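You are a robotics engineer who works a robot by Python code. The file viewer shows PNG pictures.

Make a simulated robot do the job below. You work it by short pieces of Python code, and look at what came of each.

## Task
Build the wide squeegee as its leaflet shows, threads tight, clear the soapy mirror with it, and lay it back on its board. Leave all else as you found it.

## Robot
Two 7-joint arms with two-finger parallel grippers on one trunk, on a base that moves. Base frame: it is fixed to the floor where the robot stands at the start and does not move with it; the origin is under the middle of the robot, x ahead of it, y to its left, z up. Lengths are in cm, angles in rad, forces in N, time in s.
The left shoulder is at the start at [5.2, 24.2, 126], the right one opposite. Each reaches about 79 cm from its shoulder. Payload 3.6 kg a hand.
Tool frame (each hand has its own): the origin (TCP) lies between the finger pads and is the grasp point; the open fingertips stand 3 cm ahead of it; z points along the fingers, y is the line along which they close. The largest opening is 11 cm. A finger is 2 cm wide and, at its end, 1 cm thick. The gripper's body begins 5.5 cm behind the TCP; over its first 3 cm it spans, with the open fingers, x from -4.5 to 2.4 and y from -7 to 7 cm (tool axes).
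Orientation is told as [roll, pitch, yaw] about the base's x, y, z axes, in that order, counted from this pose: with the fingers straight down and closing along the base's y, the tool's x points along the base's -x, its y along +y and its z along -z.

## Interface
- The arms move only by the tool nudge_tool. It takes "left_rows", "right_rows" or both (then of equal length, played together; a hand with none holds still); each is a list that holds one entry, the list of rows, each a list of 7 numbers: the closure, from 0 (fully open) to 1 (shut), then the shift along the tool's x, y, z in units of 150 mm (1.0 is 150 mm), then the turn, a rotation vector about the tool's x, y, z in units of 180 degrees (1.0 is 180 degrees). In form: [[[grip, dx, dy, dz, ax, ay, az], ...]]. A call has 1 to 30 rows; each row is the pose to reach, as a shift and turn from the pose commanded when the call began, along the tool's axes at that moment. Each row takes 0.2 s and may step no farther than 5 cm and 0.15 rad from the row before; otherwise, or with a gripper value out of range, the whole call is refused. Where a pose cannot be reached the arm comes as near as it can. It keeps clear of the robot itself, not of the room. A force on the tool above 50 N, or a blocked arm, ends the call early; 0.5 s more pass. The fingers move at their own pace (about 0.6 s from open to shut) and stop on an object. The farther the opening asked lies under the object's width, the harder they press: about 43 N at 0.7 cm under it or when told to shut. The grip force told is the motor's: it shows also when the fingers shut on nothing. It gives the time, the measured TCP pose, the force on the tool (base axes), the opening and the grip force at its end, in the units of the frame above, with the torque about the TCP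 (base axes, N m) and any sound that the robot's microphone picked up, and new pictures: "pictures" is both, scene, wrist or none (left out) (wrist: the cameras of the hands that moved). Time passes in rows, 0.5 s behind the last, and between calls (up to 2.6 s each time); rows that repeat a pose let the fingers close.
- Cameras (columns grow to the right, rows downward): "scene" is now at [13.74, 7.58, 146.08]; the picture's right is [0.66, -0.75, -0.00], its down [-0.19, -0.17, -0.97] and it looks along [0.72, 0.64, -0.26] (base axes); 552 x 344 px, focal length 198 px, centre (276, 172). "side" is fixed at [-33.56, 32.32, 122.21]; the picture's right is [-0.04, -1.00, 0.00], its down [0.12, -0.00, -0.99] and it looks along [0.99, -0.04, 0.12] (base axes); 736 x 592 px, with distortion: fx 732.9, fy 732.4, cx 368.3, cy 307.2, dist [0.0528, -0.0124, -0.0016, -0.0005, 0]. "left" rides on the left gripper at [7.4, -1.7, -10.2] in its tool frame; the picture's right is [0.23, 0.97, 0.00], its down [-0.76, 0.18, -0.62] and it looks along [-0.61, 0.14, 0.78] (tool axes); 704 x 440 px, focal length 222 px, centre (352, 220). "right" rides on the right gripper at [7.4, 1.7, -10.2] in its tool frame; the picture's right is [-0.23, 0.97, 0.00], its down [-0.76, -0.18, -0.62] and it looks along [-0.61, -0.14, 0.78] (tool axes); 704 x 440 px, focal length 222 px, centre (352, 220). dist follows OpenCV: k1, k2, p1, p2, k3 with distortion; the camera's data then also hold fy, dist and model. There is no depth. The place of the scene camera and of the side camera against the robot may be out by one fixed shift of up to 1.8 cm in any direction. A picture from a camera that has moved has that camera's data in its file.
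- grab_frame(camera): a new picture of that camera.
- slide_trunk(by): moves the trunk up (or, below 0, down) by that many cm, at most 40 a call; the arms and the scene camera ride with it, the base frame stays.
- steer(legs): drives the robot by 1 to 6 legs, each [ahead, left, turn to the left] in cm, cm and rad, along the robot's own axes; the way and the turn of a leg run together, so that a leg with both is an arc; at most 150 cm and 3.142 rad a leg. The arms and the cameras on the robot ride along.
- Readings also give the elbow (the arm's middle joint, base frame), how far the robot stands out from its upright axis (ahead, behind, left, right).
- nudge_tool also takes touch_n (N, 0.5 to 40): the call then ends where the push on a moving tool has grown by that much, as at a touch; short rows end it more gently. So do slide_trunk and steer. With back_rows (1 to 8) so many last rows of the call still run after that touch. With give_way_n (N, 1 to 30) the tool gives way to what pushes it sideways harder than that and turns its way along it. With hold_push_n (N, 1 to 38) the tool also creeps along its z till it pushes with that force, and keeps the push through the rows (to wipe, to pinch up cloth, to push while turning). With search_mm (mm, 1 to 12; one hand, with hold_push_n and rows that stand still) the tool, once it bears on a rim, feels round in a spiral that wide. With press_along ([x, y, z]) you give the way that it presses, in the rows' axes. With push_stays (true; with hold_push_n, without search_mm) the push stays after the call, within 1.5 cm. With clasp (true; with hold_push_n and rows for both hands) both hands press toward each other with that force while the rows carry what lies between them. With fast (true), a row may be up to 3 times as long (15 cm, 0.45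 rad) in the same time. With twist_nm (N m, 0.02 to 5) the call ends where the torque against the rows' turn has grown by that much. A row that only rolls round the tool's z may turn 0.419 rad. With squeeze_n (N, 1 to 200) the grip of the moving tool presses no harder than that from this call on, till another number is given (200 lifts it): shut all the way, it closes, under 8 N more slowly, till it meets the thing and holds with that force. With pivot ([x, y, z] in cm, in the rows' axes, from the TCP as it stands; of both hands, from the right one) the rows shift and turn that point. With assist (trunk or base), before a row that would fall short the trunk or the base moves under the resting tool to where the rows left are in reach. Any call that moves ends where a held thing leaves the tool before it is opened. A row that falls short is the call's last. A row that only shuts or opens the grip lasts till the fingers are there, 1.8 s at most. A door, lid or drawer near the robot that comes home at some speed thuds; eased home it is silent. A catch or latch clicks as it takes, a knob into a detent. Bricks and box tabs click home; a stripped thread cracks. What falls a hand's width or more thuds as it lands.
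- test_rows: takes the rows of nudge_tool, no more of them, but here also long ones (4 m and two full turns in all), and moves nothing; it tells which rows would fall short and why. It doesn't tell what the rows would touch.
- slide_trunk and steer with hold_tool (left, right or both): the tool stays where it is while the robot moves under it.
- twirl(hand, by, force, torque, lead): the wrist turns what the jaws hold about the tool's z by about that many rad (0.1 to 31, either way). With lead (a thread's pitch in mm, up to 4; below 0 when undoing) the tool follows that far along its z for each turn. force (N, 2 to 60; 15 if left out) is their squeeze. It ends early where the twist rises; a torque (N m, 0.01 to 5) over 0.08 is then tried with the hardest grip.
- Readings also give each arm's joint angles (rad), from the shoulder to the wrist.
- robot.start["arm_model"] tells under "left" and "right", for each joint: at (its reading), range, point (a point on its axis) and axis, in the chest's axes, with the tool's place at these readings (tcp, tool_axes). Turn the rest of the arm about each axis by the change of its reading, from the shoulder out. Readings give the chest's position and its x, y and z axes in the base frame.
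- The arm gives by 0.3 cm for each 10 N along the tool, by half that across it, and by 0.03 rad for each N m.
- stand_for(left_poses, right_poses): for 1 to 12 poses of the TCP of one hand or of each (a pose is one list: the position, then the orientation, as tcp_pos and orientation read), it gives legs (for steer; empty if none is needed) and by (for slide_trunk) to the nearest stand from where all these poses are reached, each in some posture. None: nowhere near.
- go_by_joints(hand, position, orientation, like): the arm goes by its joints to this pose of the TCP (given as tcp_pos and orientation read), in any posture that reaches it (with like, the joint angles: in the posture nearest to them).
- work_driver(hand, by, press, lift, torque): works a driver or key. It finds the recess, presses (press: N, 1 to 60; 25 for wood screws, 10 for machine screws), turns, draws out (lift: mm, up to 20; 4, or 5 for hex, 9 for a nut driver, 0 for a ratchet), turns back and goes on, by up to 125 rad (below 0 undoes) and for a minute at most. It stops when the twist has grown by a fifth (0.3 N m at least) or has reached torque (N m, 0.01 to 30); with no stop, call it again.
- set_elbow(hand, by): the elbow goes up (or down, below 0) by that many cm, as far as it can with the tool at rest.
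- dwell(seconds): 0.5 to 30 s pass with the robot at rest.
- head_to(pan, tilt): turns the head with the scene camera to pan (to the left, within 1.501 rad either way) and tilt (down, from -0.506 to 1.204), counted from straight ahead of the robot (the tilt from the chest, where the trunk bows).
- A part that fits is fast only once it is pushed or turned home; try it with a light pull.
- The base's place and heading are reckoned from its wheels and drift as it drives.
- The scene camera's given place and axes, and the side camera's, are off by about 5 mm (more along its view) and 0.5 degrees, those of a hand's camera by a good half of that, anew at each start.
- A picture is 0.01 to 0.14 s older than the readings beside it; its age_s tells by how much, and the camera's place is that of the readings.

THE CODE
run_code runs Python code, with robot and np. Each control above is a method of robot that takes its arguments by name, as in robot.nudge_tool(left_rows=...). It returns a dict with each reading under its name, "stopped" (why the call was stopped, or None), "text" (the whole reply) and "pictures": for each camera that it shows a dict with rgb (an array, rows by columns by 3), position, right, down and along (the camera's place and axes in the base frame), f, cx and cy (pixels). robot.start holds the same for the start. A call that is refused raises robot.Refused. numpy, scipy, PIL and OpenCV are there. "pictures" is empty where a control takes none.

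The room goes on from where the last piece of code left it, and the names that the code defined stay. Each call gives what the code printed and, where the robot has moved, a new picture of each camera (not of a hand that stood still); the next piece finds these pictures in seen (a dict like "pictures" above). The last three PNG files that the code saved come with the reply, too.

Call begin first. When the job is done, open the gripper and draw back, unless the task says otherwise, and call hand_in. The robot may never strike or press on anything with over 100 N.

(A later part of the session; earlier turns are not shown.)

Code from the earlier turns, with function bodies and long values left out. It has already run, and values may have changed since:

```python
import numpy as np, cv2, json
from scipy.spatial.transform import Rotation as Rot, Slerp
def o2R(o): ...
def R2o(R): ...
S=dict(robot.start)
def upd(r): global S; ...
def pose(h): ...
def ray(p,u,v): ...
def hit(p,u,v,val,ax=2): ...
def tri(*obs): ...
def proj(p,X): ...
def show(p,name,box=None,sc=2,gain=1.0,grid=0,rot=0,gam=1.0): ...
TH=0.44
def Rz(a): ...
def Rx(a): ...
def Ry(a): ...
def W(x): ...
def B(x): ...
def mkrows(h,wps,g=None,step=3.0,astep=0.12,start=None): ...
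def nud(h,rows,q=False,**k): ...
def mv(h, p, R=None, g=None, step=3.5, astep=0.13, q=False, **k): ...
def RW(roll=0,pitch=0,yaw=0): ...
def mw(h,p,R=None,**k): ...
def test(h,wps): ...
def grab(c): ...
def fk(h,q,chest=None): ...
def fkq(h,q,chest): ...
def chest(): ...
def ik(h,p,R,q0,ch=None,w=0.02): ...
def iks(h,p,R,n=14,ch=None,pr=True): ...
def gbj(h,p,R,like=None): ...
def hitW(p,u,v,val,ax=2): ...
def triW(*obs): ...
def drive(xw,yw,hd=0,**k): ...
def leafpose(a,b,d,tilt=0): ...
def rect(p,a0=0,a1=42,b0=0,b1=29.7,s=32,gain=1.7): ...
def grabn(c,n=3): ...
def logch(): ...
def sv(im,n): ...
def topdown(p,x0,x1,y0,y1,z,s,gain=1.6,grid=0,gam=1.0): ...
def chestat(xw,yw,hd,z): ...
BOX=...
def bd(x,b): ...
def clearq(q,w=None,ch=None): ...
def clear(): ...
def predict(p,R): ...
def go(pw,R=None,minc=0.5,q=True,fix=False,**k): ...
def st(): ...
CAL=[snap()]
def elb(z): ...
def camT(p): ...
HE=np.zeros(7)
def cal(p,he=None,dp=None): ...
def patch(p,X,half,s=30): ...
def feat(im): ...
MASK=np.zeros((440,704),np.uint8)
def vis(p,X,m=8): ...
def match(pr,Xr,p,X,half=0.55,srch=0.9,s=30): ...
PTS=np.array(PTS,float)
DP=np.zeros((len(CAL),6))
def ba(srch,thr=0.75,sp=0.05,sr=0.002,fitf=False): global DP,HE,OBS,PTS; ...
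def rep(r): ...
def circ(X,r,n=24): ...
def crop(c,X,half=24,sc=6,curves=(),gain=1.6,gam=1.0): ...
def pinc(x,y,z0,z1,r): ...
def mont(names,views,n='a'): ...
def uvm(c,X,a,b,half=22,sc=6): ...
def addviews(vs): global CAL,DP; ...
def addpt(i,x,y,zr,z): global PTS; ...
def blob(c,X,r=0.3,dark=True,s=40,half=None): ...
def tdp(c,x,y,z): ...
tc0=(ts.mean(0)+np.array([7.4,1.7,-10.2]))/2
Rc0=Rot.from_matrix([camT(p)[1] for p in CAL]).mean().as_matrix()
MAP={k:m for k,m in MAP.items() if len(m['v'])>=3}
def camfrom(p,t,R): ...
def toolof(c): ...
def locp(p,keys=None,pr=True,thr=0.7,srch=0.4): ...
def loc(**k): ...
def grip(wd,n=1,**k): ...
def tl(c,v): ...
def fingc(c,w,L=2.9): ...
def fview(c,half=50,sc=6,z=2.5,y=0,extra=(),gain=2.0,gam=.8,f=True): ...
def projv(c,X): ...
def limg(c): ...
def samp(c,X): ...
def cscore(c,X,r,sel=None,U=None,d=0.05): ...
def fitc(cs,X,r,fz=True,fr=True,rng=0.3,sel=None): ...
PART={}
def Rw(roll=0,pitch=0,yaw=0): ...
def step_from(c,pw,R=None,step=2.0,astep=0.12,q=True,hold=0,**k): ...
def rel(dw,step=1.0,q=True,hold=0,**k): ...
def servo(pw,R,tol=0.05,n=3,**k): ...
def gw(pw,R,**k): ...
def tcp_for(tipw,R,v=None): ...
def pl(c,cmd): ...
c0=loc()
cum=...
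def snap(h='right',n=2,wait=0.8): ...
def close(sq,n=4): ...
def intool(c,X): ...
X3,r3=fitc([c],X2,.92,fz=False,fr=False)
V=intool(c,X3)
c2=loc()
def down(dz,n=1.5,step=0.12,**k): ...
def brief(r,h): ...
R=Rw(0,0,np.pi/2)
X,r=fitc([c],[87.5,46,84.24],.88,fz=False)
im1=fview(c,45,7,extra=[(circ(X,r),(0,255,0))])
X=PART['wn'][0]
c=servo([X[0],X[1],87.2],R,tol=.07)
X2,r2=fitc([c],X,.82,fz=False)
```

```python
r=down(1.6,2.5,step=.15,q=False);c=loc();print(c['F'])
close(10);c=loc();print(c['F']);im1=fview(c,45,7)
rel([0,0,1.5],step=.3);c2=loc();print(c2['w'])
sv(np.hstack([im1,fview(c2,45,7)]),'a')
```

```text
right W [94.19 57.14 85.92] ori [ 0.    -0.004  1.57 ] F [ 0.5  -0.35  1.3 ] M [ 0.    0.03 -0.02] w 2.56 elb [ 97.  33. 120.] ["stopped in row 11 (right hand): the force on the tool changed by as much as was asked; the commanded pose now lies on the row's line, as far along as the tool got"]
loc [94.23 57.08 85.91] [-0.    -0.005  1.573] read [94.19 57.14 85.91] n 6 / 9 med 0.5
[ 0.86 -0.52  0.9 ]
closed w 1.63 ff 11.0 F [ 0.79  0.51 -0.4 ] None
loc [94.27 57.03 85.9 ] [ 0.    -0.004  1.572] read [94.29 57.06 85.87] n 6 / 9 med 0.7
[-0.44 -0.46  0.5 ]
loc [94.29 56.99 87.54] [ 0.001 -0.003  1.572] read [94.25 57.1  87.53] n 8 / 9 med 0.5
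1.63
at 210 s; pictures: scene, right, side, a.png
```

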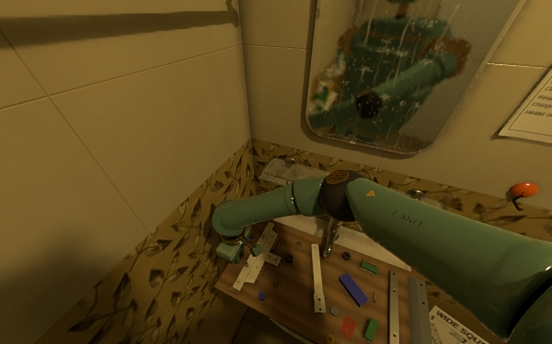

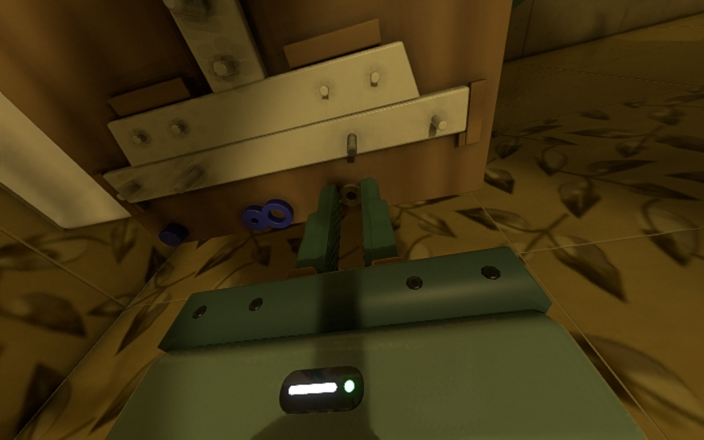

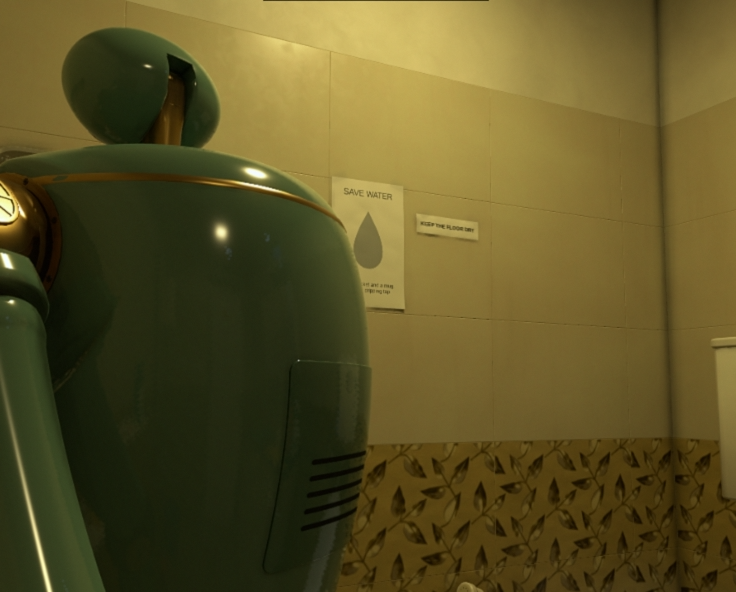

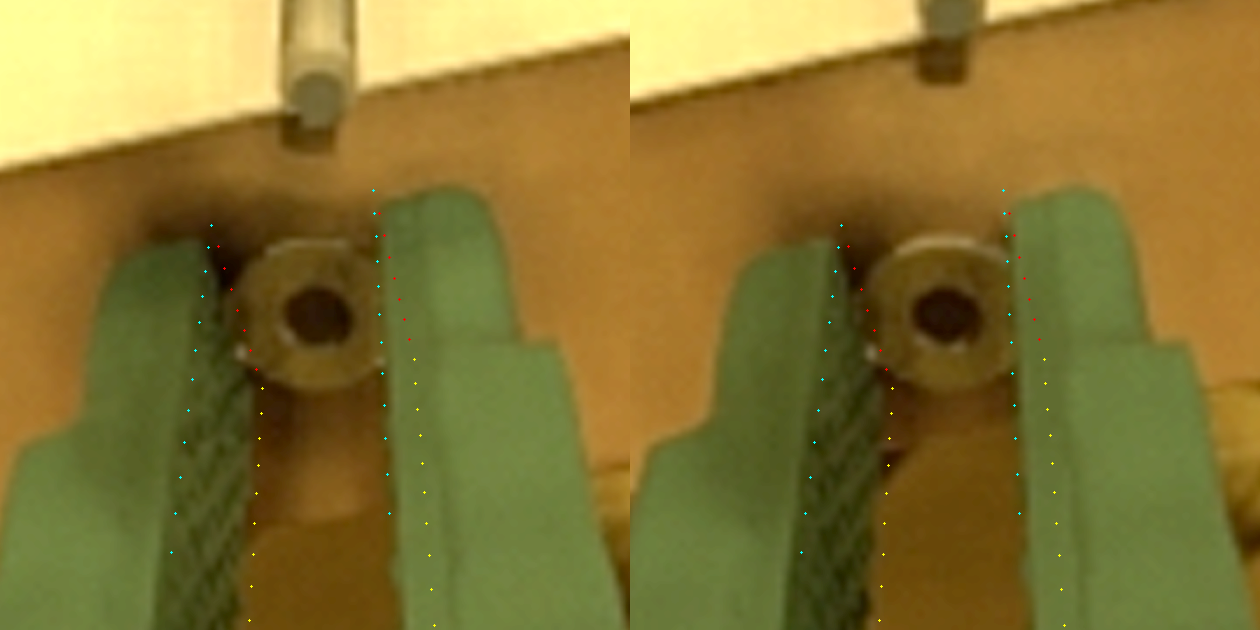

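```python
WV=[c2]
rel([0,0,2.8]);gw([93,38.5,90.3],R);gw([93,38.5,86.6],R);down(0.9,2,q=False)
grip(2.6,2);rel([0,0,3.5]);c=loc()
X,r=fitc([c],[93,38.5,83.36],.83,fz=False);PART['wn']=(X,r);print(X,r)
im1=fview(c,45,7,extra=[(circ(X,r),(0,255,0))])
gw([95,42,91],R);elb(126);grip(5.4);gw([101.5,56,90],R);st();c=loc();WV.append(c)
def planeim(c,axis,val,a0,a1,z0,z1,s=8):
    aa,zz=np.meshgrid(np.arange(a0,a1,1/s),np.arange(z1,z0,-1/s));X=np.stack([aa,np.full_like(aa,val),zz] if axis==1 else [np.full_like(aa,val),aa,zz],-1)
    uv=projv(c,X).astype('f4');return cv2.remap(c['rgb'],uv[...,0],uv[...,1],cv2.INTER_LINEAR),cv2.remap(MASK,uv[...,0],uv[...,1],cv2.INTER_NEAREST,borderValue=1)
for val in np.arange(64,70,.5):
    (a,ma),(b,mb)=[planeim(w,1,val,72,88,76,92) for w in WV];m=(ma==0)&(mb==0);print(val,round(np.corrcoef(feat(a)[m],feat(b)[m])[0,1],2),end='; ')
sv(np.hstack([im1,cv2.resize(topdown(c,97,106,53.5,62.5,83.85,70,grid=1,gam=.6),(630,630))]),'a')
```

```text
right W [92.76 38.37 85.94] ori [-0.004  0.002  1.572] F [ 0.45 -0.21  0.7 ] M [-0.04  0.01  0.04] w 1.63 elb [106.  20. 123.] ["stopped in row 8 (right hand): the force on the tool changed by as much as was asked; the commanded pose now lies on the row's line, as far along as the tool got"]
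loc [92.85 38.27 89.45] [-0.004  0.003  1.573] read [92.76 38.41 89.39] n 2 / 3 med 0.4
[92.901 38.407 83.36 ] 0.8957541964120762
tcp [101.8   56.16  89.53] [0.005 0.005 1.572] F [-0.59  0.17  0.1 ] w 5.41 elb [ 99.86  30.4  122.16] q [ 1.31  0.11 -1.92  0.95  1.89 -1.28  0.4 ] (3.7, 'fore', 'glass')
loc [101.81  56.05  89.69] [0.001 0.002 1.573] read [101.82  56.08  89.75] n 6 / 10 med 0.55
64.0 0.12; 64.5 0.21; 65.0 0.39; 65.5 0.55; 66.0 0.65; 66.5 0.64; 67.0 0.54; 67.5 0.37; 68.0 0.2; 68.5 0.07; 69.0 -0.03; 69.5 -0.08;
at 222 s; pictures: scene, right, side, a.png
```

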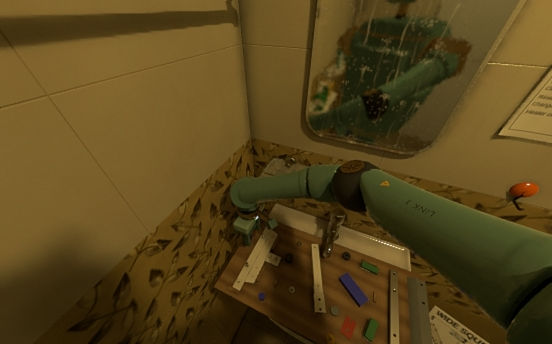

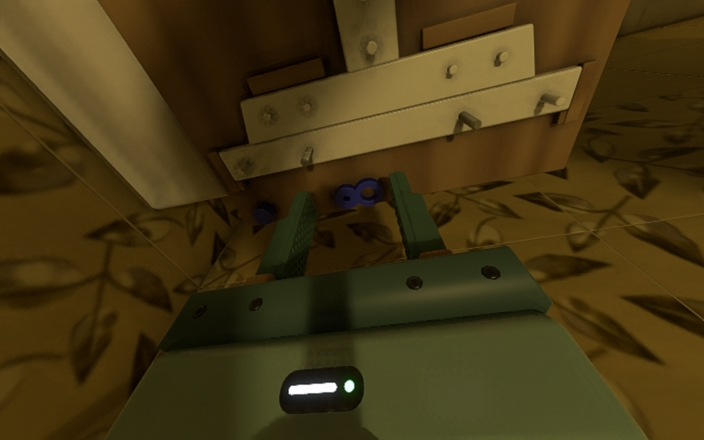

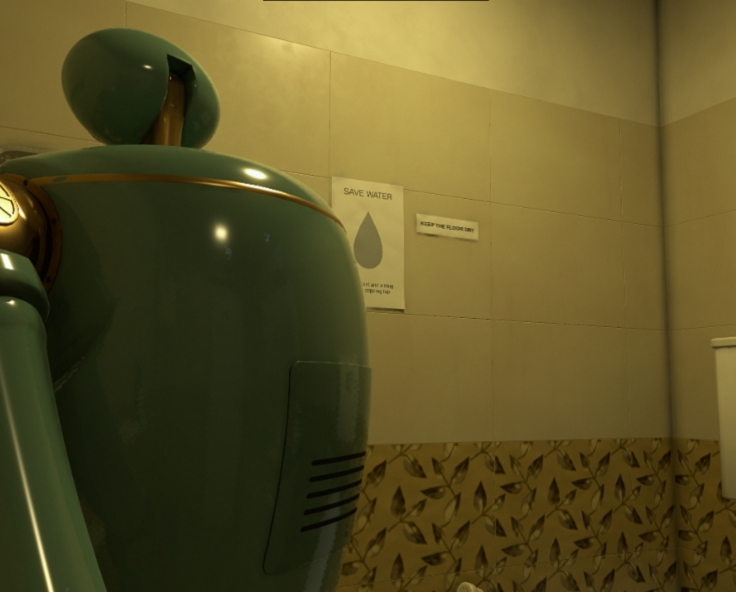

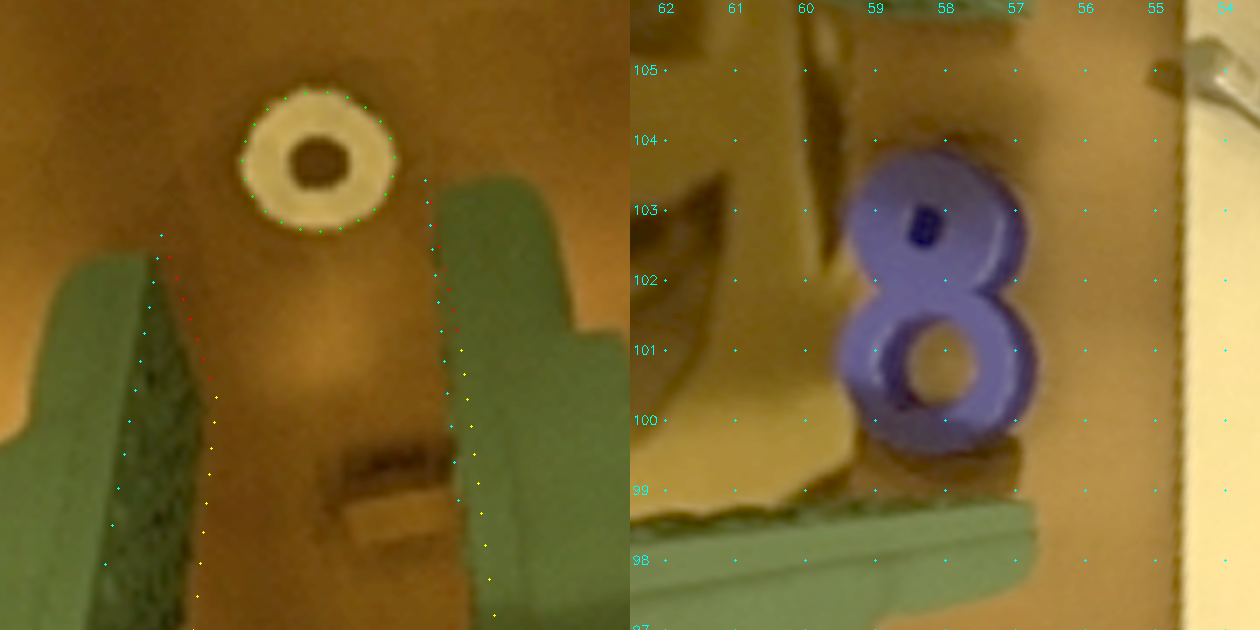

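```python
BOX['wallL']=([0,66.2,0],[130,80,250])
grip(5.6);gw([101.68,58.28,88.5],R);c=servo([101.68,58.28,87.5],R,tol=.08);st()
down(1.35,2.5,step=.3,q=False);close(10);rel([0,0,1.2],step=.3);c2=loc();print(c2['w'])
MAP.pop(15,None)
sv(np.hstack([fview(c,55,6),fview(c2,55,6)]),'a')
```

```text
servo 1 at [101.68  58.27  87.63] [0.    0.001 1.571] err [-0.    0.01 -0.13] n 3 read [101.61  58.35  87.62]
tcp [101.61  58.35  87.62] [0.001 0.002 1.572] F [ 0.14 -0.4   0.1 ] w 5.63 elb [ 96.1   33.02 120.09] q [ 1.23 -0.03 -1.87  0.66  1.9  -1.28  0.26] (2.9, 'body', 'wallL')
right W [101.42  58.39  86.31] ori [0.003 0.002 1.574] F [-0.51  0.57 -0.3 ] M [-0.01 -0.04  0.  ] w 5.63 elb [ 95.  34. 119.] []
closed w 4.2 ff 12.3 F [ 0.42 -0.53  2.3 ] None
loc [101.44  58.23  87.42] [-0.004  0.002  1.572] read [101.38  58.29  87.36] n 2 / 6 med 1.15
4.2
at 231 s; pictures: scene, right, side, a.png
```

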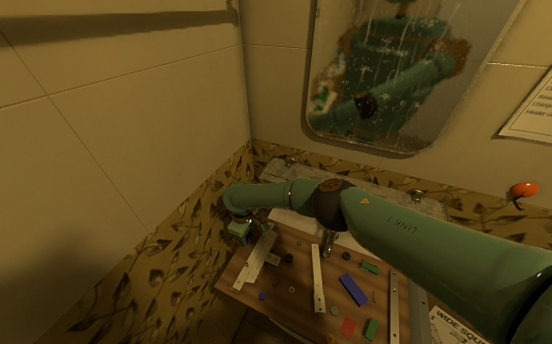

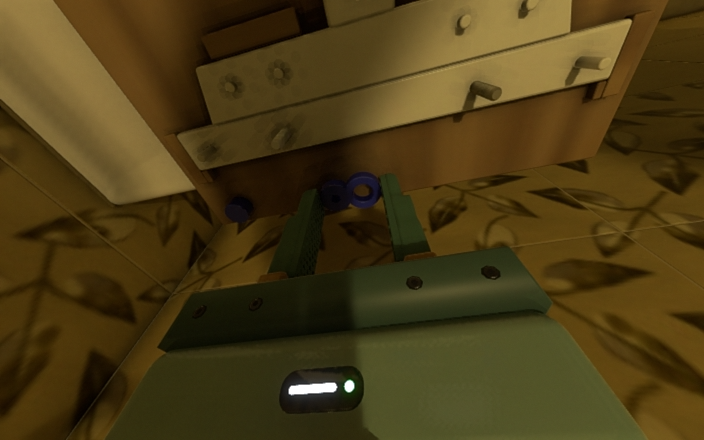

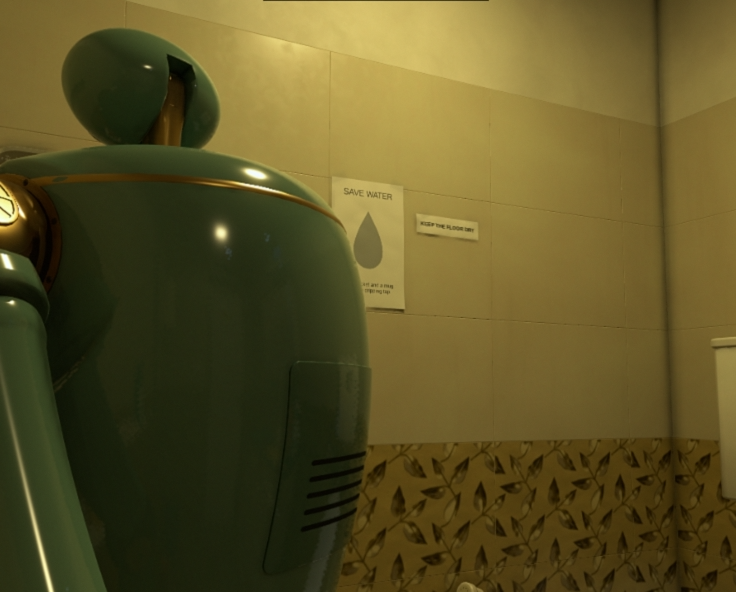

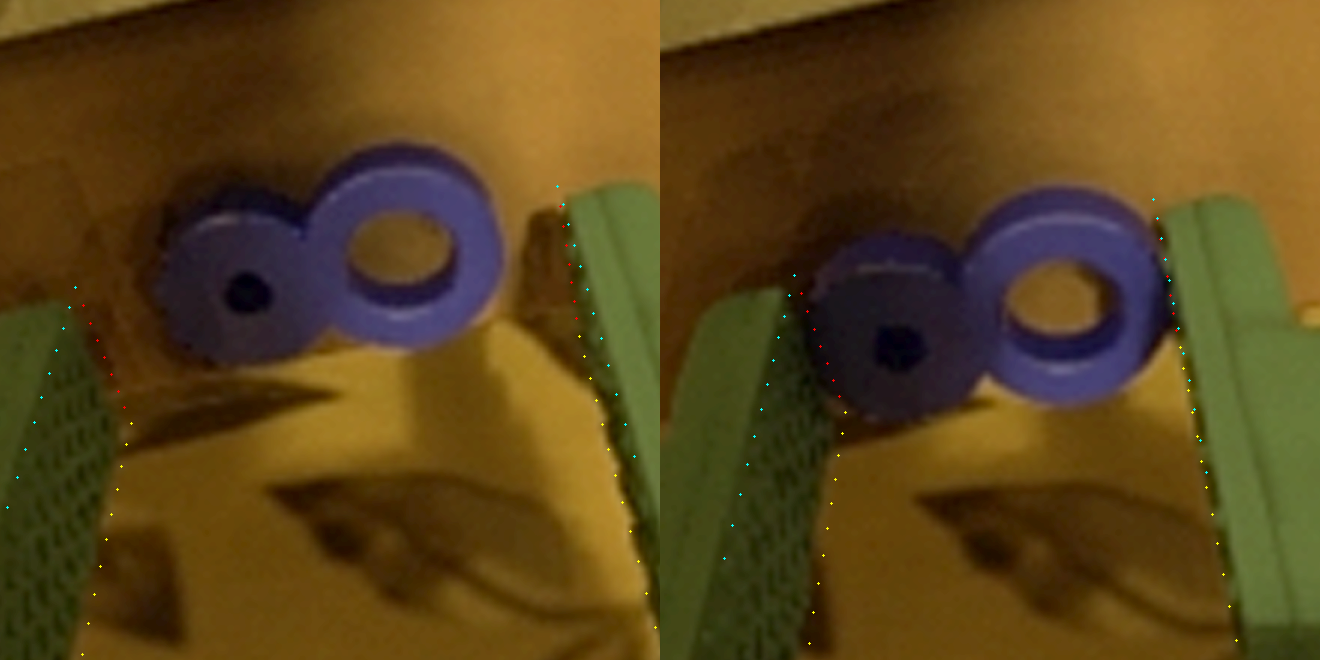

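```python
rel([0,0,3]);gw([95,44,91],R);gw([88.0,34.6,90],R);gw([88.0,34.6,86.8],R);down(0.9,2,q=False)
grip(5.4,2);rel([0,0,4]);c=loc();im1=cv2.resize(topdown(c,84,93,30,39,83.85,70,grid=1,gam=.6),(630,630));RINGV=c
gw([92,42,96],Rw(0,0,0.8));r=upd(robot.slide_trunk(by=-5));elb(126);grip(2.8);st()
Rt=Rw(0,-0.33,0)
X=PART['capf'][0];tp=tcp_for([X[0],X[1],83.55],Rt);print(tp)
gw([100,50,91],Rt);st()
print(predict(B(tp+[-1,0,3]),Rz(TH)@Rt),predict(B(tp),Rz(TH)@Rt))
test('right',[(B(tp+[-1,0,3]),Rz(TH)@Rt),(B(tp),Rz(TH)@Rt)])
c=loc();X2,r2=fitc([c],X,.88,fz=False);print(X2,r2)
sv(np.hstack([im1,crop(c,X2,45,7,[(circ(X2,r2),(0,255,0))],gam=.7)]),'a')
```

```text
right W [87.92 34.45 86.29] ori [-0.001 -0.002  1.571] F [ 0.01 -0.45  1.  ] M [ 0.01 -0.02 -0.01] w 4.2 elb [106.  18. 121.] ["stopped in row 8 (right hand): the force on the tool changed by as much as was asked; the commanded pose now lies on the row's line, as far along as the tool got"]
loc [87.97 34.38 90.23] [-0.     0.     1.572] read [87.92 34.34 90.21] n 5 / 5 med 0.2
tcp [92.19 42.08 91.05] [0.002 0.003 0.799] F [ 0.45 -0.21  0.1 ] w 3.02 elb [107.72  22.62 124.69] q [ 1.61  0.46 -2.14  2.    1.6  -1.24  1.89] (5.4, 'elbow', 'glass')
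[109.687  58.231  86.246]
tcp [99.98 50.06 90.99] [ 0.002 -0.33  -0.005] F [0.22 0.01 0.1 ] w 3.29 elb [104.54  29.   125.93] q [ 1.64  0.24 -2.18  1.66  1.58 -1.38  2.71] (6.7, 'elbow', 'glass')
((0.5, 'body', 'wallL'), np.float64(0.005289353739951338), array([ 1.469,  0.072, -2.058,  0.962,  1.707, -1.302,  2.155])) ((0.5, 'body', 'wallL'), np.float64(0.008167247327084267), array([ 1.386,  0.028, -2.054,  0.804,  1.683, -1.239,  2.053]))
every row is in reach
loc [100.15  50.    90.98] [ 0.002 -0.33  -0.006] read [99.99 50.06 90.97] n 7 / 8 med 0.4
[110.583  58.163  84.251] 0.8746862115972086
at 248 s; pictures: scene, right, left, side, a.png
```

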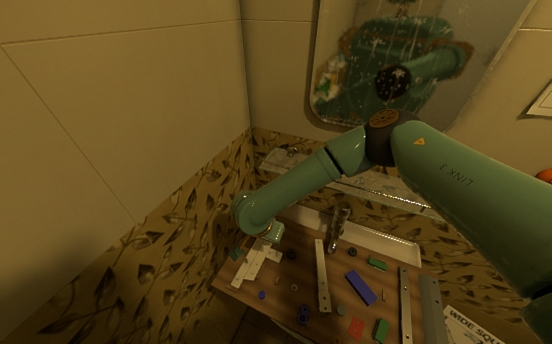

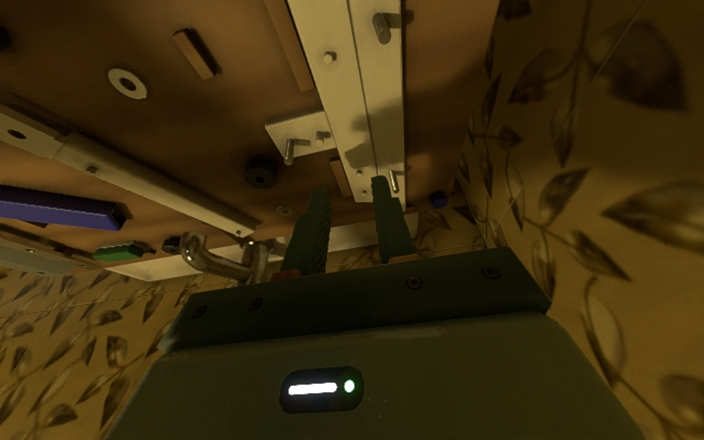

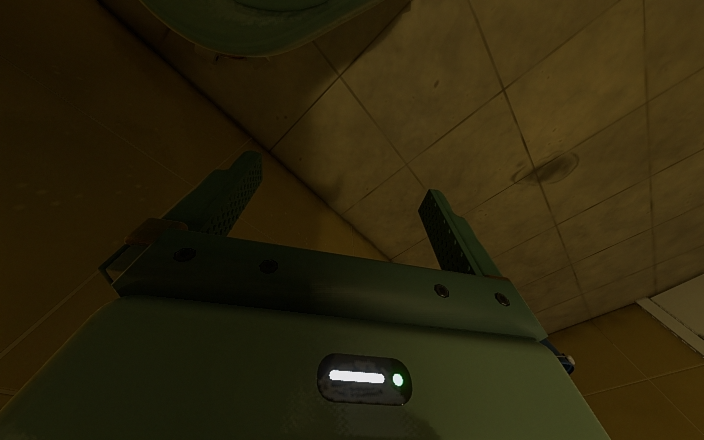

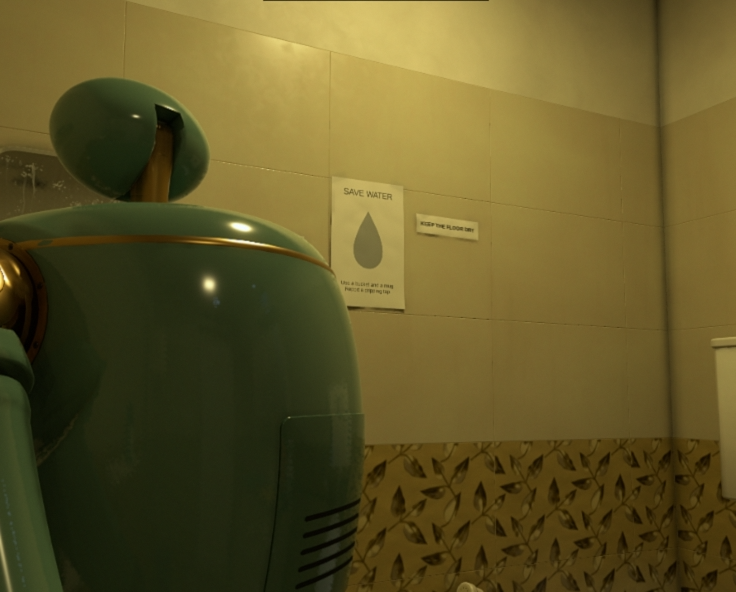

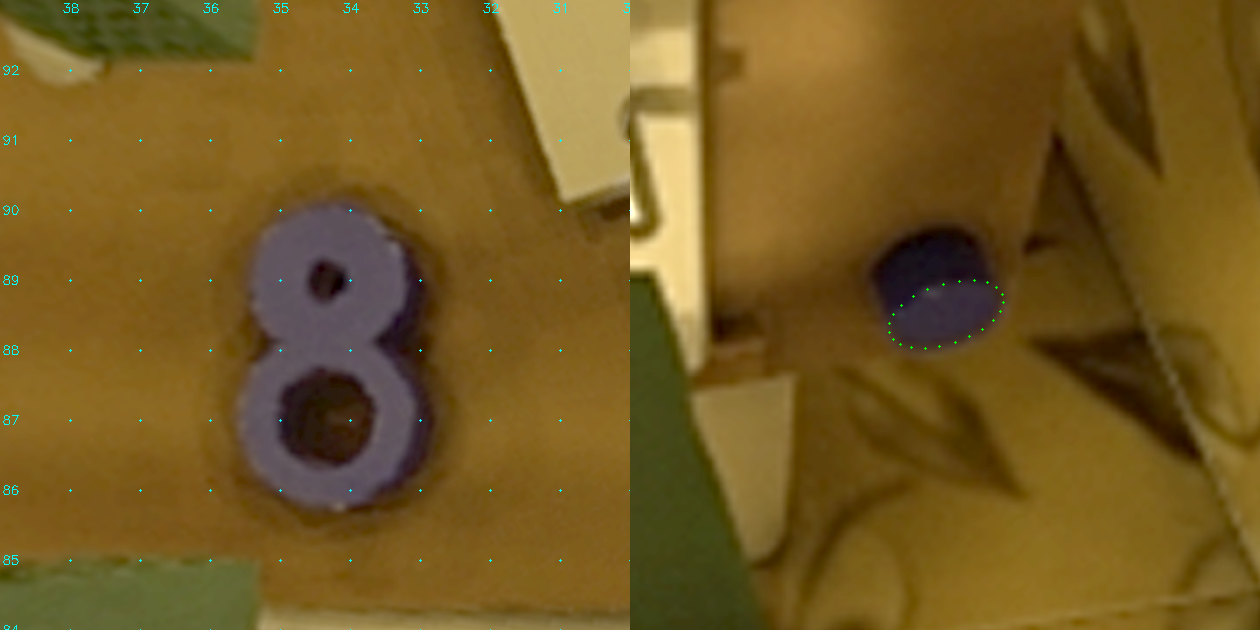

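```python
Rt=Rw(0.07,-0.33,0);X=X2
tp=tcp_for([X[0]+.35,X[1],83.72],Rt)
gw([106,57,90.5],Rt,touch_n=5);st()
gw(tp+[0,0,2],Rt,touch_n=5);st()
c=loc();X2,r2=fitc([c],X,.88,fz=False);print(X2,r2,c['F'])
sv(fview(c,55,6,extra=[(circ(X2,r2),(0,255,0))]),'a')
r=upd(robot.head_to(pan=-0.2,tilt=0.6));show(r['pictures']['scene'],'b',box=(200,120,380,290),sc=5,gain=1.8)
```

```text
tcp [105.96  56.98  90.41] [ 0.071 -0.33   0.008] F [0.12 0.49 0.2 ] w 2.89 elb [102.79  30.69 122.83] q [ 1.53  0.17 -2.08  1.25  1.6  -1.27  2.34] (2.3, 'body', 'wallL')
tcp [110.03  58.1   88.52] [ 0.069 -0.33   0.   ] F [ 0.17  0.36 -0.1 ] w 2.89 elb [102.01  31.3  120.39] q [ 1.45  0.13 -2.03  1.    1.61 -1.21  2.12] (1.2, 'body', 'wallL')
loc [110.15  58.13  88.59] [ 0.069 -0.33   0.001] read [110.02  58.11  88.51] n 3 / 4 med 0.5
[110.601  58.275  84.251] 0.9005049573464771 [ 0.84  0.38 -0.8 ]
at 256 s; pictures: scene, right, side, a.png, b.png
```

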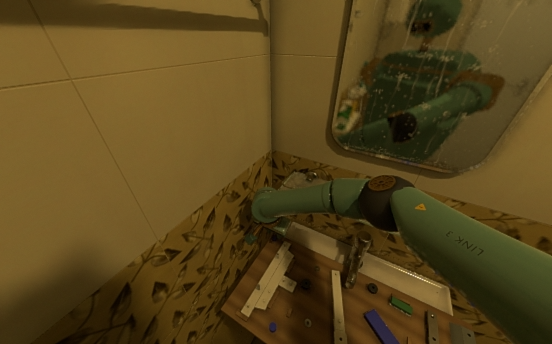

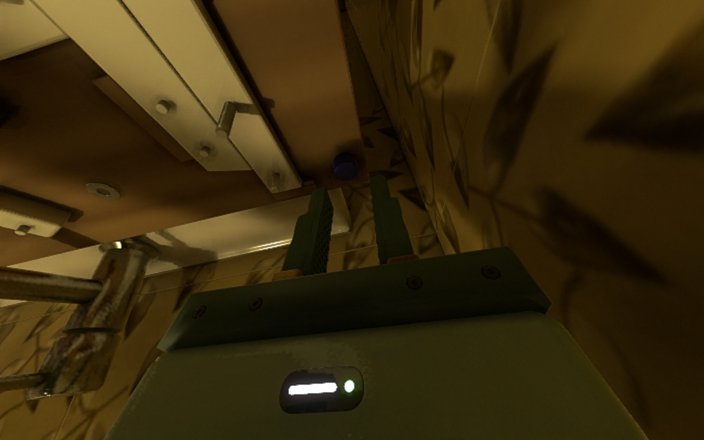

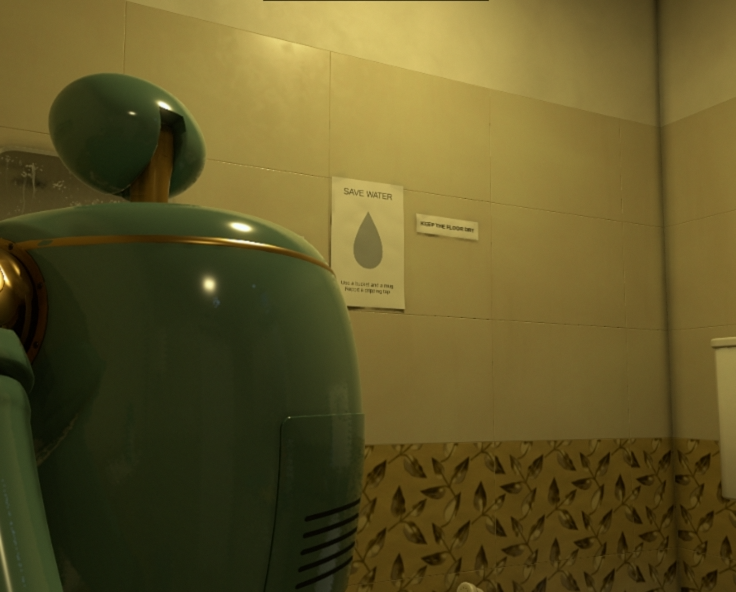

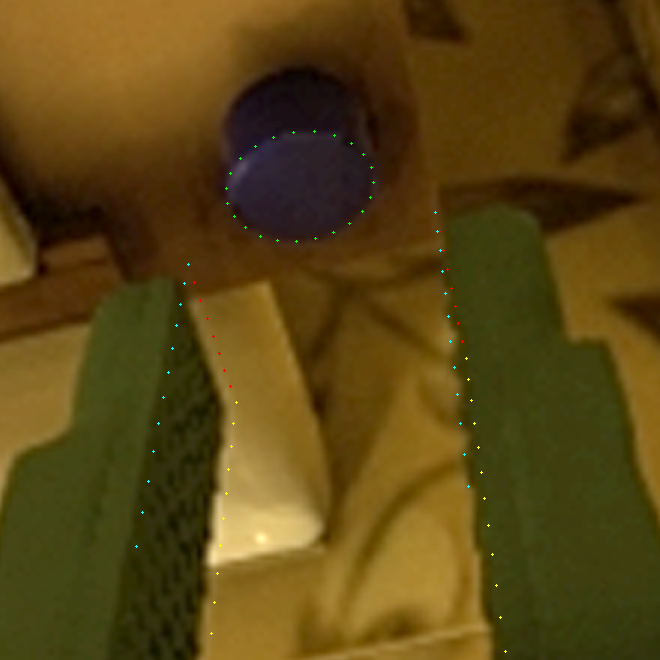

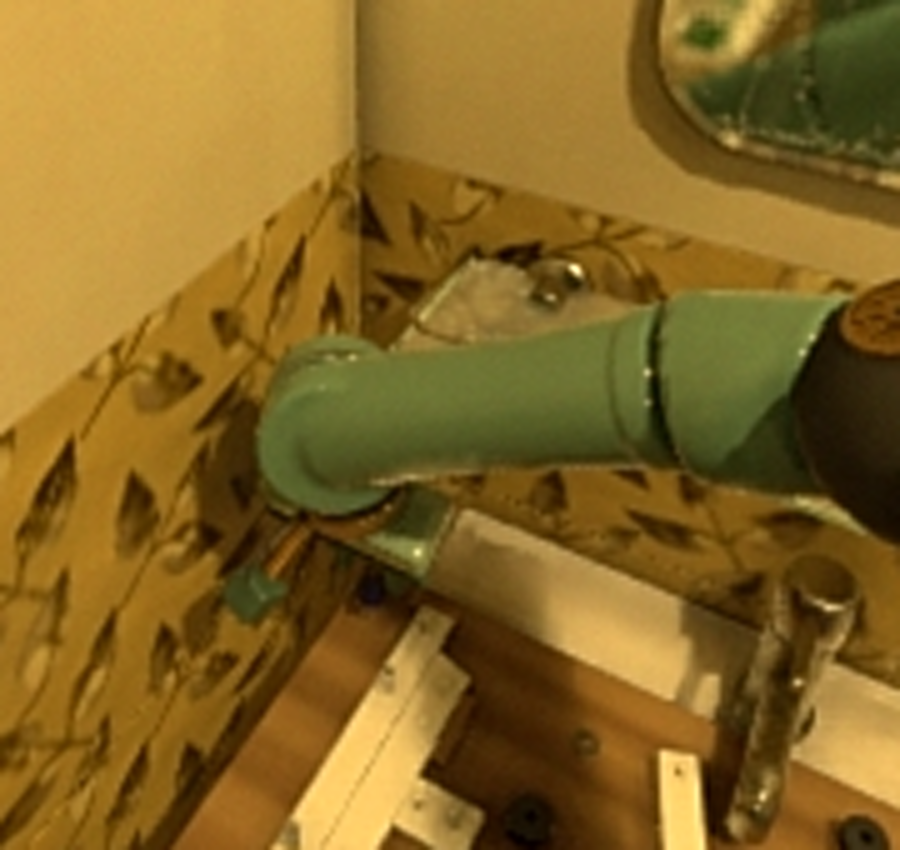

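```python
tp=tcp_for([X2[0]+.35,X2[1],83.72],Rt)
r=step_from(c,tp,Rt,step=.3,touch_n=2.5,q=False)
close(10);c=loc();rel([0,0,1.2],step=.3);c2=loc();print(c2['w'])
sv(np.hstack([fview(c,45,7),fview(c2,45,7)]),'a')
```

```text
right W [109.96  58.04  86.44] ori [ 0.069 -0.329  0.   ] F [-0.38  0.84  0.3 ] M [-0.01 -0.    0.02] w 2.89 elb [101.  32. 119.] []
closed w 1.69 ff 10.7 F [-0.06  0.8   1.3 ] None
loc [109.97  58.08  86.36] [ 0.069 -0.33  -0.   ] read [109.94  58.01  86.41] n 2 / 3 med 0.4
loc [109.98  58.01  87.54] [ 0.069 -0.331  0.001] read [109.99  57.94  87.51] n 2 / 4 med 1.05
1.69
at 263 s; pictures: scene, right, side, a.png
```

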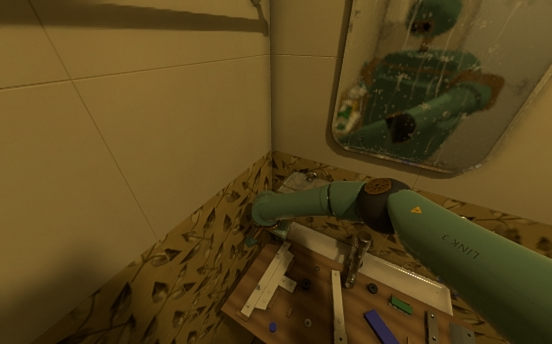

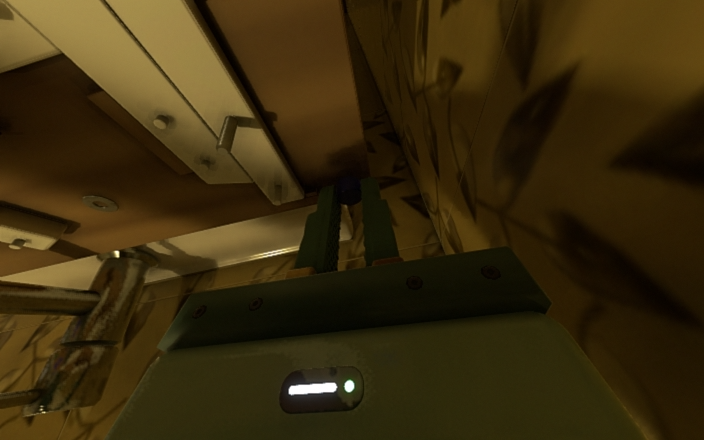

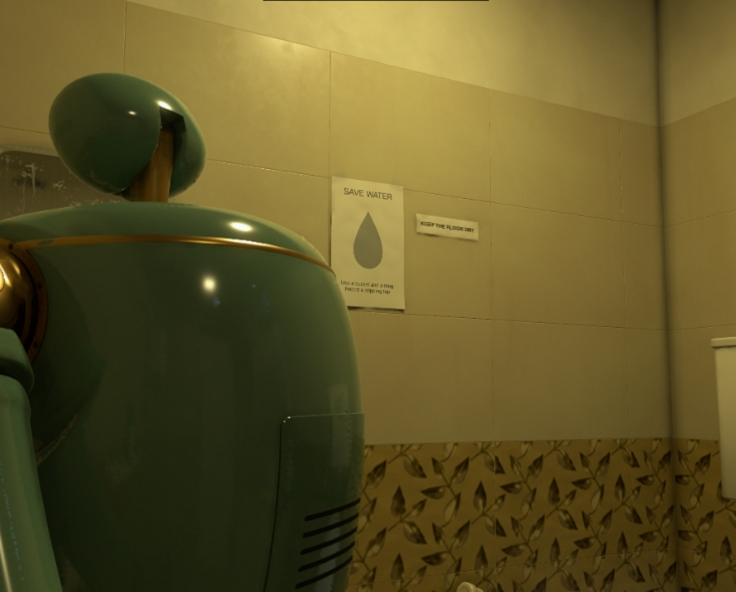

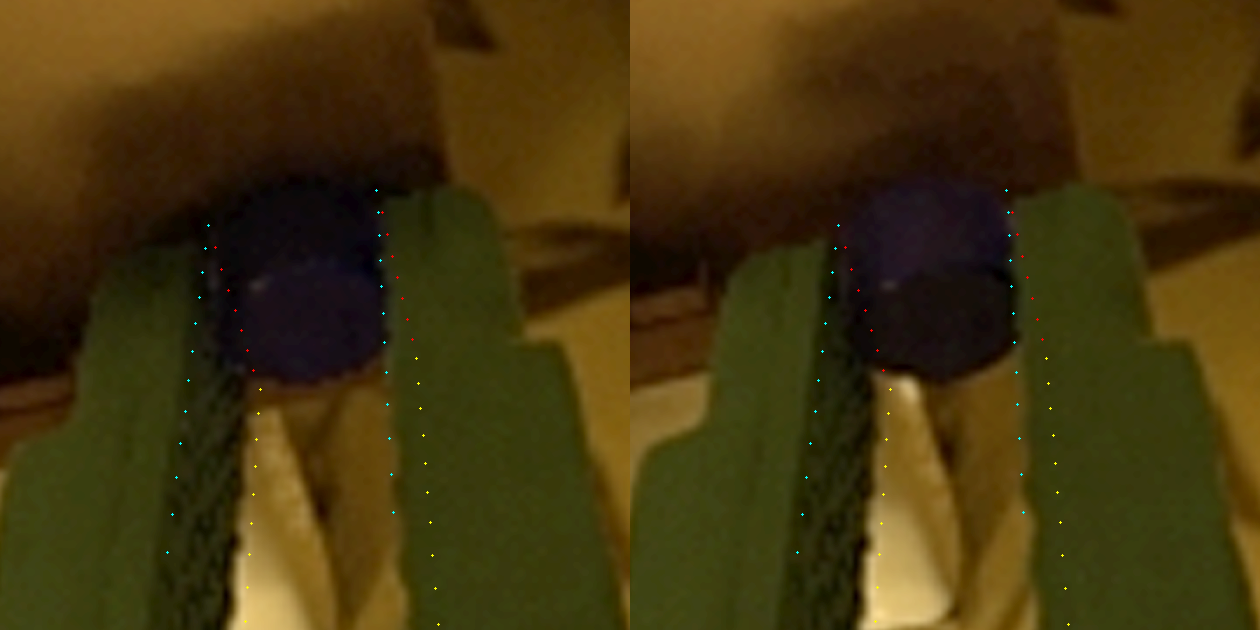

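```python
gw([108,57.5,90.5],Rt);gw([100,50,91],Rw(0.03,-0.33,0.2));R2_=Rw(0.02,-0.33,np.pi/2)
tp=tcp_for([87.6,40.3+.35,83.72],R2_);gw(tp+[0,0,4],R2_);elb(124);gw(tp+[0,0,.6],R2_);down(1.0,2,q=False)
grip(2.9,3);rel([0,0,4]);c=loc()
X,r=fitc([c],[87.6,40.3,84.24],.88,fz=False);PART['capf']=(X,r);print(X,r);sv(fview(c,45,7,extra=[(circ(X,r),(0,255,0))]),'a')
gw([92,46,92],Rw(0,0,0.6));grip(6)
HV=[]
for x,y,z,ro,pi,yaw in ((94.5,54.5,90,0,0,0),(98,54.5,91,0,0,0),(98,54.5,89.5,0,0,0),(102,53.5,89.5,0,0,0)):
    gw([x,y,z],Rw(ro,pi,yaw));HV.append(loc())
st()
sv(np.hstack([topdown(v,85,113,44,58,83.85,26,gam=.8) for v in HV]),'b')
```

```text
right W [87.78 39.57 86.43] ori [ 0.019 -0.328  1.57 ] F [0.31 0.19 1.7 ] M [ 0.01 -0.    0.02] w 1.71 elb [108.  18. 119.] ["stopped in row 7 (right hand): the force on the tool changed by as much as was asked; the commanded pose now lies on the row's line, as far along as the tool got"]
loc [87.7  39.51 90.34] [ 0.018 -0.329  1.573] read [87.66 39.47 90.23] n 4 / 5 med 0.3
[87.787 40.309 84.24 ] 0.9426623835481415
loc [94.62 54.47 89.91] [ 0.007 -0.002 -0.002] read [94.59 54.46 89.92] n 5 / 7 med 0.2
loc [98.15 54.5  90.94] [-0.006  0.001 -0.001] read [98.11 54.6  90.96] n 9 / 9 med 0.3
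loc [97.89 54.43 89.44] [ 0.006 -0.001 -0.   ] read [97.91 54.46 89.35] n 5 / 5 med 0.3
loc [102.06  53.3   89.73] [-0.001  0.006 -0.001] read [102.08  53.42  89.71] n 6 / 7 med 0.5
tcp [102.08  53.42  89.71] [-0.     0.007 -0.   ] F [-0.35 -0.28  0.4 ] w 6.0 elb [104.78  27.57 122.02] q [ 1.5   0.28 -1.99  1.32  1.9  -1.29  2.15] (2.2, 'fore', 'glass')
at 283 s; pictures: scene, right, side, a.png, b.png
```

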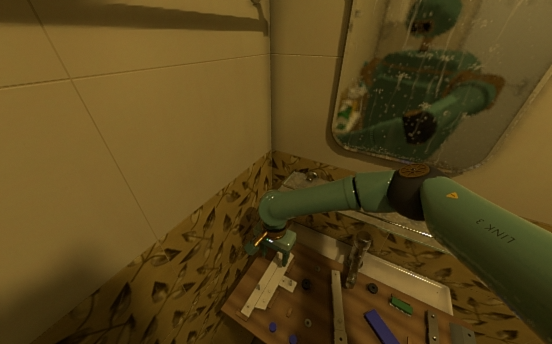

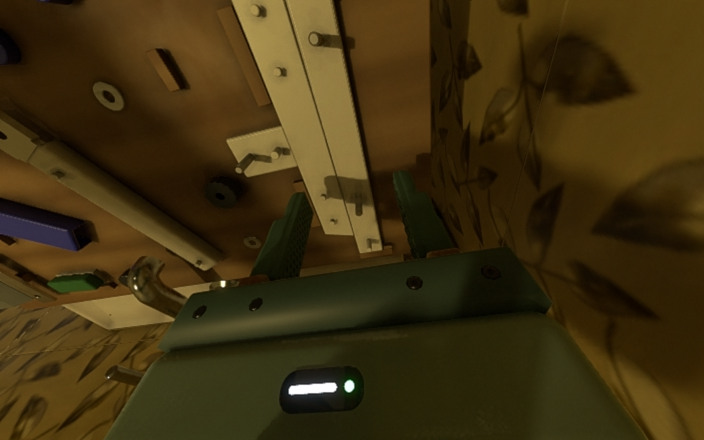

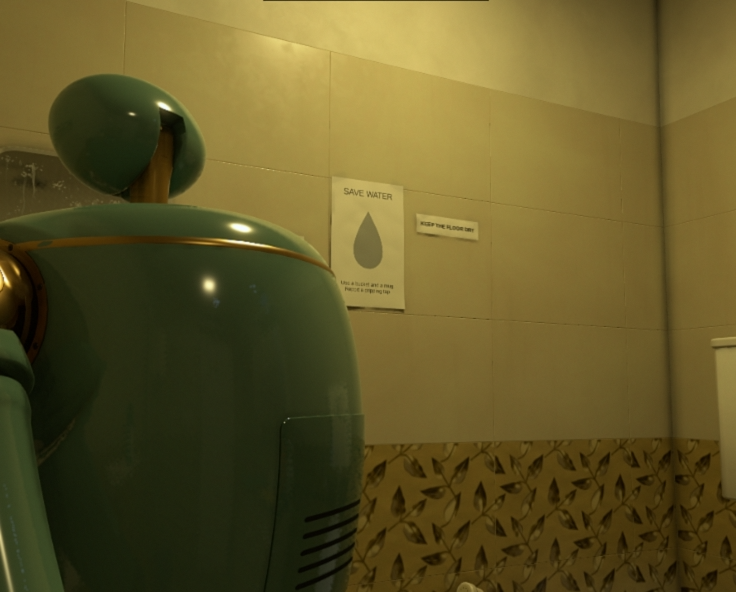

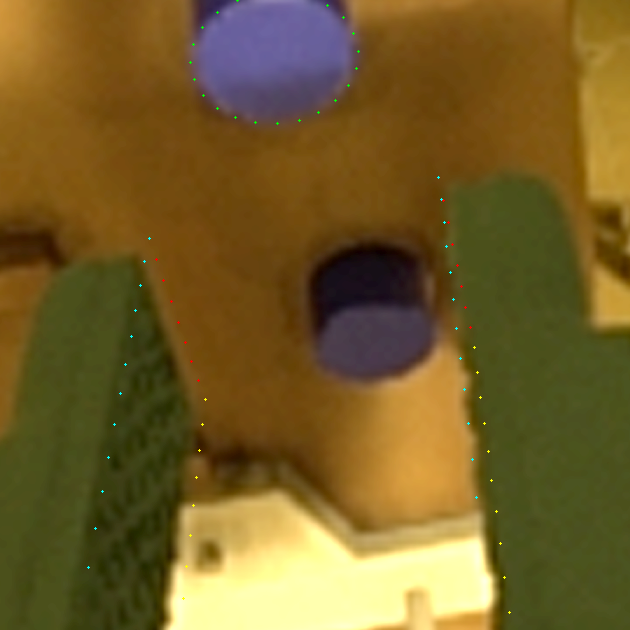

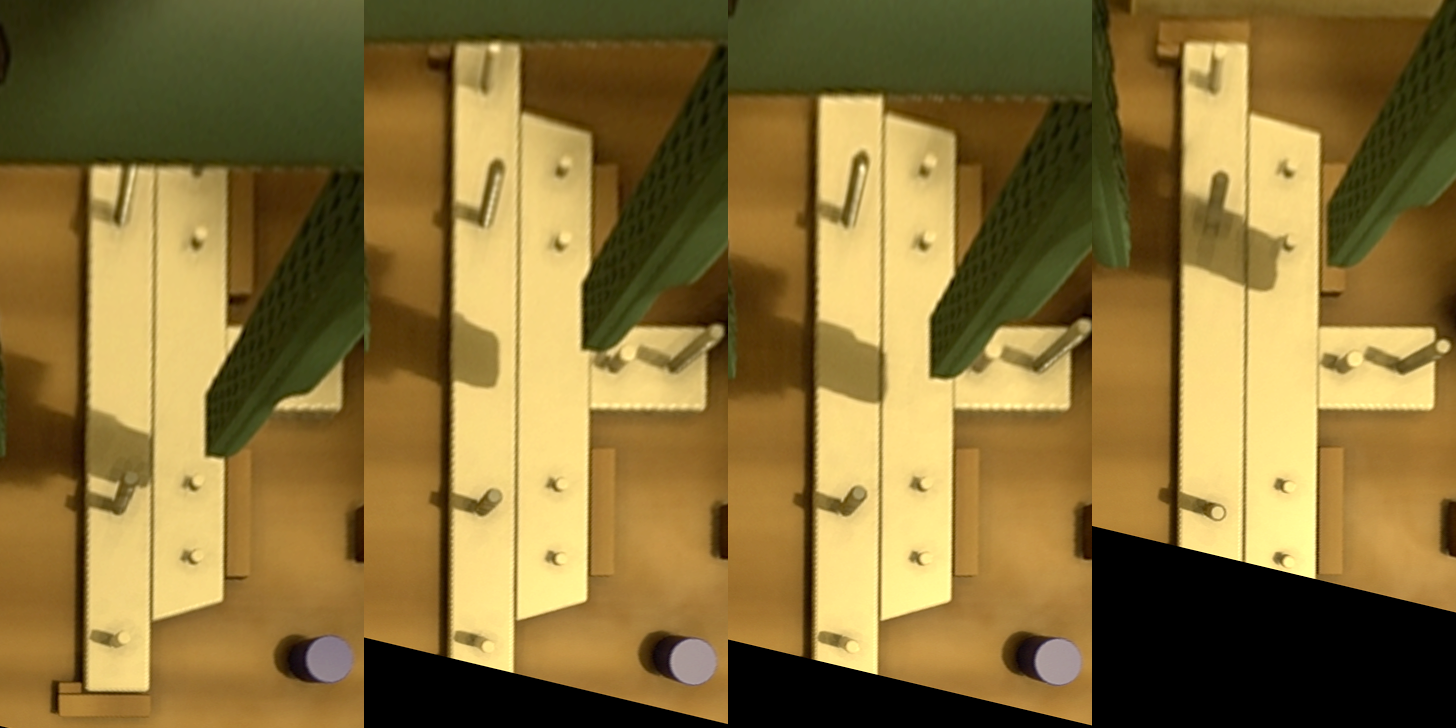

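```python
def raw(c):
    # a located view turned back into a nominal-camera record for the adjustment
    q={k:v for k,v in c.items() if k in('rgb','w','q')};C=c['Rt']@Rc0
    q.update(position=c['t']+c['Rt']@tc0,right=C[:,0],down=C[:,1],along=C[:,2],f=221.5,cx=352.,cy=220.,tcp=c['t'],R=c['Rt']);return q
n1=addviews([raw(v) for v in HV+WV])
def addtd(i,px,py,z,x1=113,y1=58,s=26,zr=83.85): return addpt(i,x1-py/s,y1-px/s,zr,z)
for a in ((n1+2,923-728,484,84.2),(n1+2,923-728,558,84.2),(n1+2,927-728,240,84.2),(n1+2,928-728,163,84.2),(n1+2,881-728,620,83.85),(n1+2,886-728,113,83.85),(n1+3,1319-1092,409,83.85),(n1+3,1320-1092,327,83.85),(n1,59,714,83.7),(n1,150,715,83.7),(n1+3,1352-1092,360,85.05)):
    addtd(*a)
ba(0.35,sp=.06,sr=.0015);s=ba(0.25,sp=.06,sr=.0015)
CS=[cal(p,HE,d) for p,d in zip(CAL,DP)]
TC=tc0+Rc0@HE[:3];RC=Rc0@Rot.from_rotvec(HE[3:6]).as_matrix();print(TC)
MAP={}
for k,j,uv in OBS:
    if np.linalg.norm(proj(CS[j],B(PTS[k]))-uv)<0.6: MAP.setdefault(k,{'X':PTS[k].copy(),'v':[]})['v'].append((CS[j],uv))
MAP={k:m for k,m in MAP.items() if len(m['v'])>=3 and k not in(10,15)}
for k,m in MAP.items(): print(k,m['X'].round(2),len(m['v']),end=' | ')
VW={'pn':[n1,n1+1,n1+2,7,n1+4],'sn':[n1,n1+1,n1+2,n1+3,n1+4],'sf':[n1+1,n1+3,5,8,n1+5],'pf':[n1+1,n1+3,6,7,n1+5]}
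mont(['pn','sn','sf','pf'],VW,'a')
```

```text
obs 306 med px 0.21 HE [ 0.16  -0.277 -0.669  0.004 -0.005 -0.     0.   ] dp rms [0.059 0.053 0.052] [0.001 0.001 0.001]
obs 307 med px 0.19 HE [ 0.161 -0.271 -0.666  0.005 -0.005 -0.     0.   ] dp rms [0.059 0.052 0.054] [0.001 0.001 0.001]
[  7.953   1.998 -10.588]
0 [100.37  44.88  83.88] 8 | 1 [97.3  44.89 83.84] 14 | 2 [107.83  49.27  83.87] 8 | 3 [90.   49.41 83.83] 12 | 4 [101.13  42.34  84.76] 9 | 5 [107.74  41.1   83.27] 4 | 7 [103.46  50.51  84.16] 3 | 9 [91.51 50.63 84.15] 3 | 11 [86.41 52.28 83.79] 6 | 12 [86.43 54.63 83.83] 8 | 13 [111.43  52.17  83.72] 4 | 14 [111.36  54.57  83.8 ] 3 | 16 [101.81  48.24  83.68] 8 | 17 [95.83 48.26 83.72] 12 | 18 [106.8   48.19  83.68] 8 | 19 [90.95 48.31 83.72] 8 | 20 [93.2  30.41 84.7 ] 11 | 21 [91.03 29.68 84.68] 9 | 22 [91.9  21.51 83.4 ] 4 | 23 [89.62 22.05 83.42] 5 | 24 [86.14 25.67 83.32] 4 | 26 [92.31 20.02 83.3 ] 3 | 27 [88.11 20.98 83.38] 5 | 28 [88.68 23.65 83.36] 5 | 30 [89.95 30.71 84.7 ] 10 | 32 [92.91  3.79 84.37] 5 | 33 [103.93   3.75  84.45] 5 | 34 [109.05   3.73  84.43] 4 | 35 [87.87 11.28 84.52] 4 | 36 [92.96 11.24 84.51] 5 | 37 [103.98  11.18  84.43] 6 | 38 [109.07  11.13  84.5 ] 4 | 39 [94.29 50.64 84.17] 7 | 40 [91.5  50.64 84.18] 5 | 41 [103.62  50.39  84.  ] 5 | 42 [106.7   50.32  83.83] 6 | 43 [89.14 52.13 83.84] 9 | 44 [108.67  51.89  83.81] 6 | 45 [97.25 49.27 83.84] 14 | 46 [100.42  49.23  83.89] 10 | 48 [85.47 52.2  83.63] 3 |
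at 283 s; pictures: a.png
```

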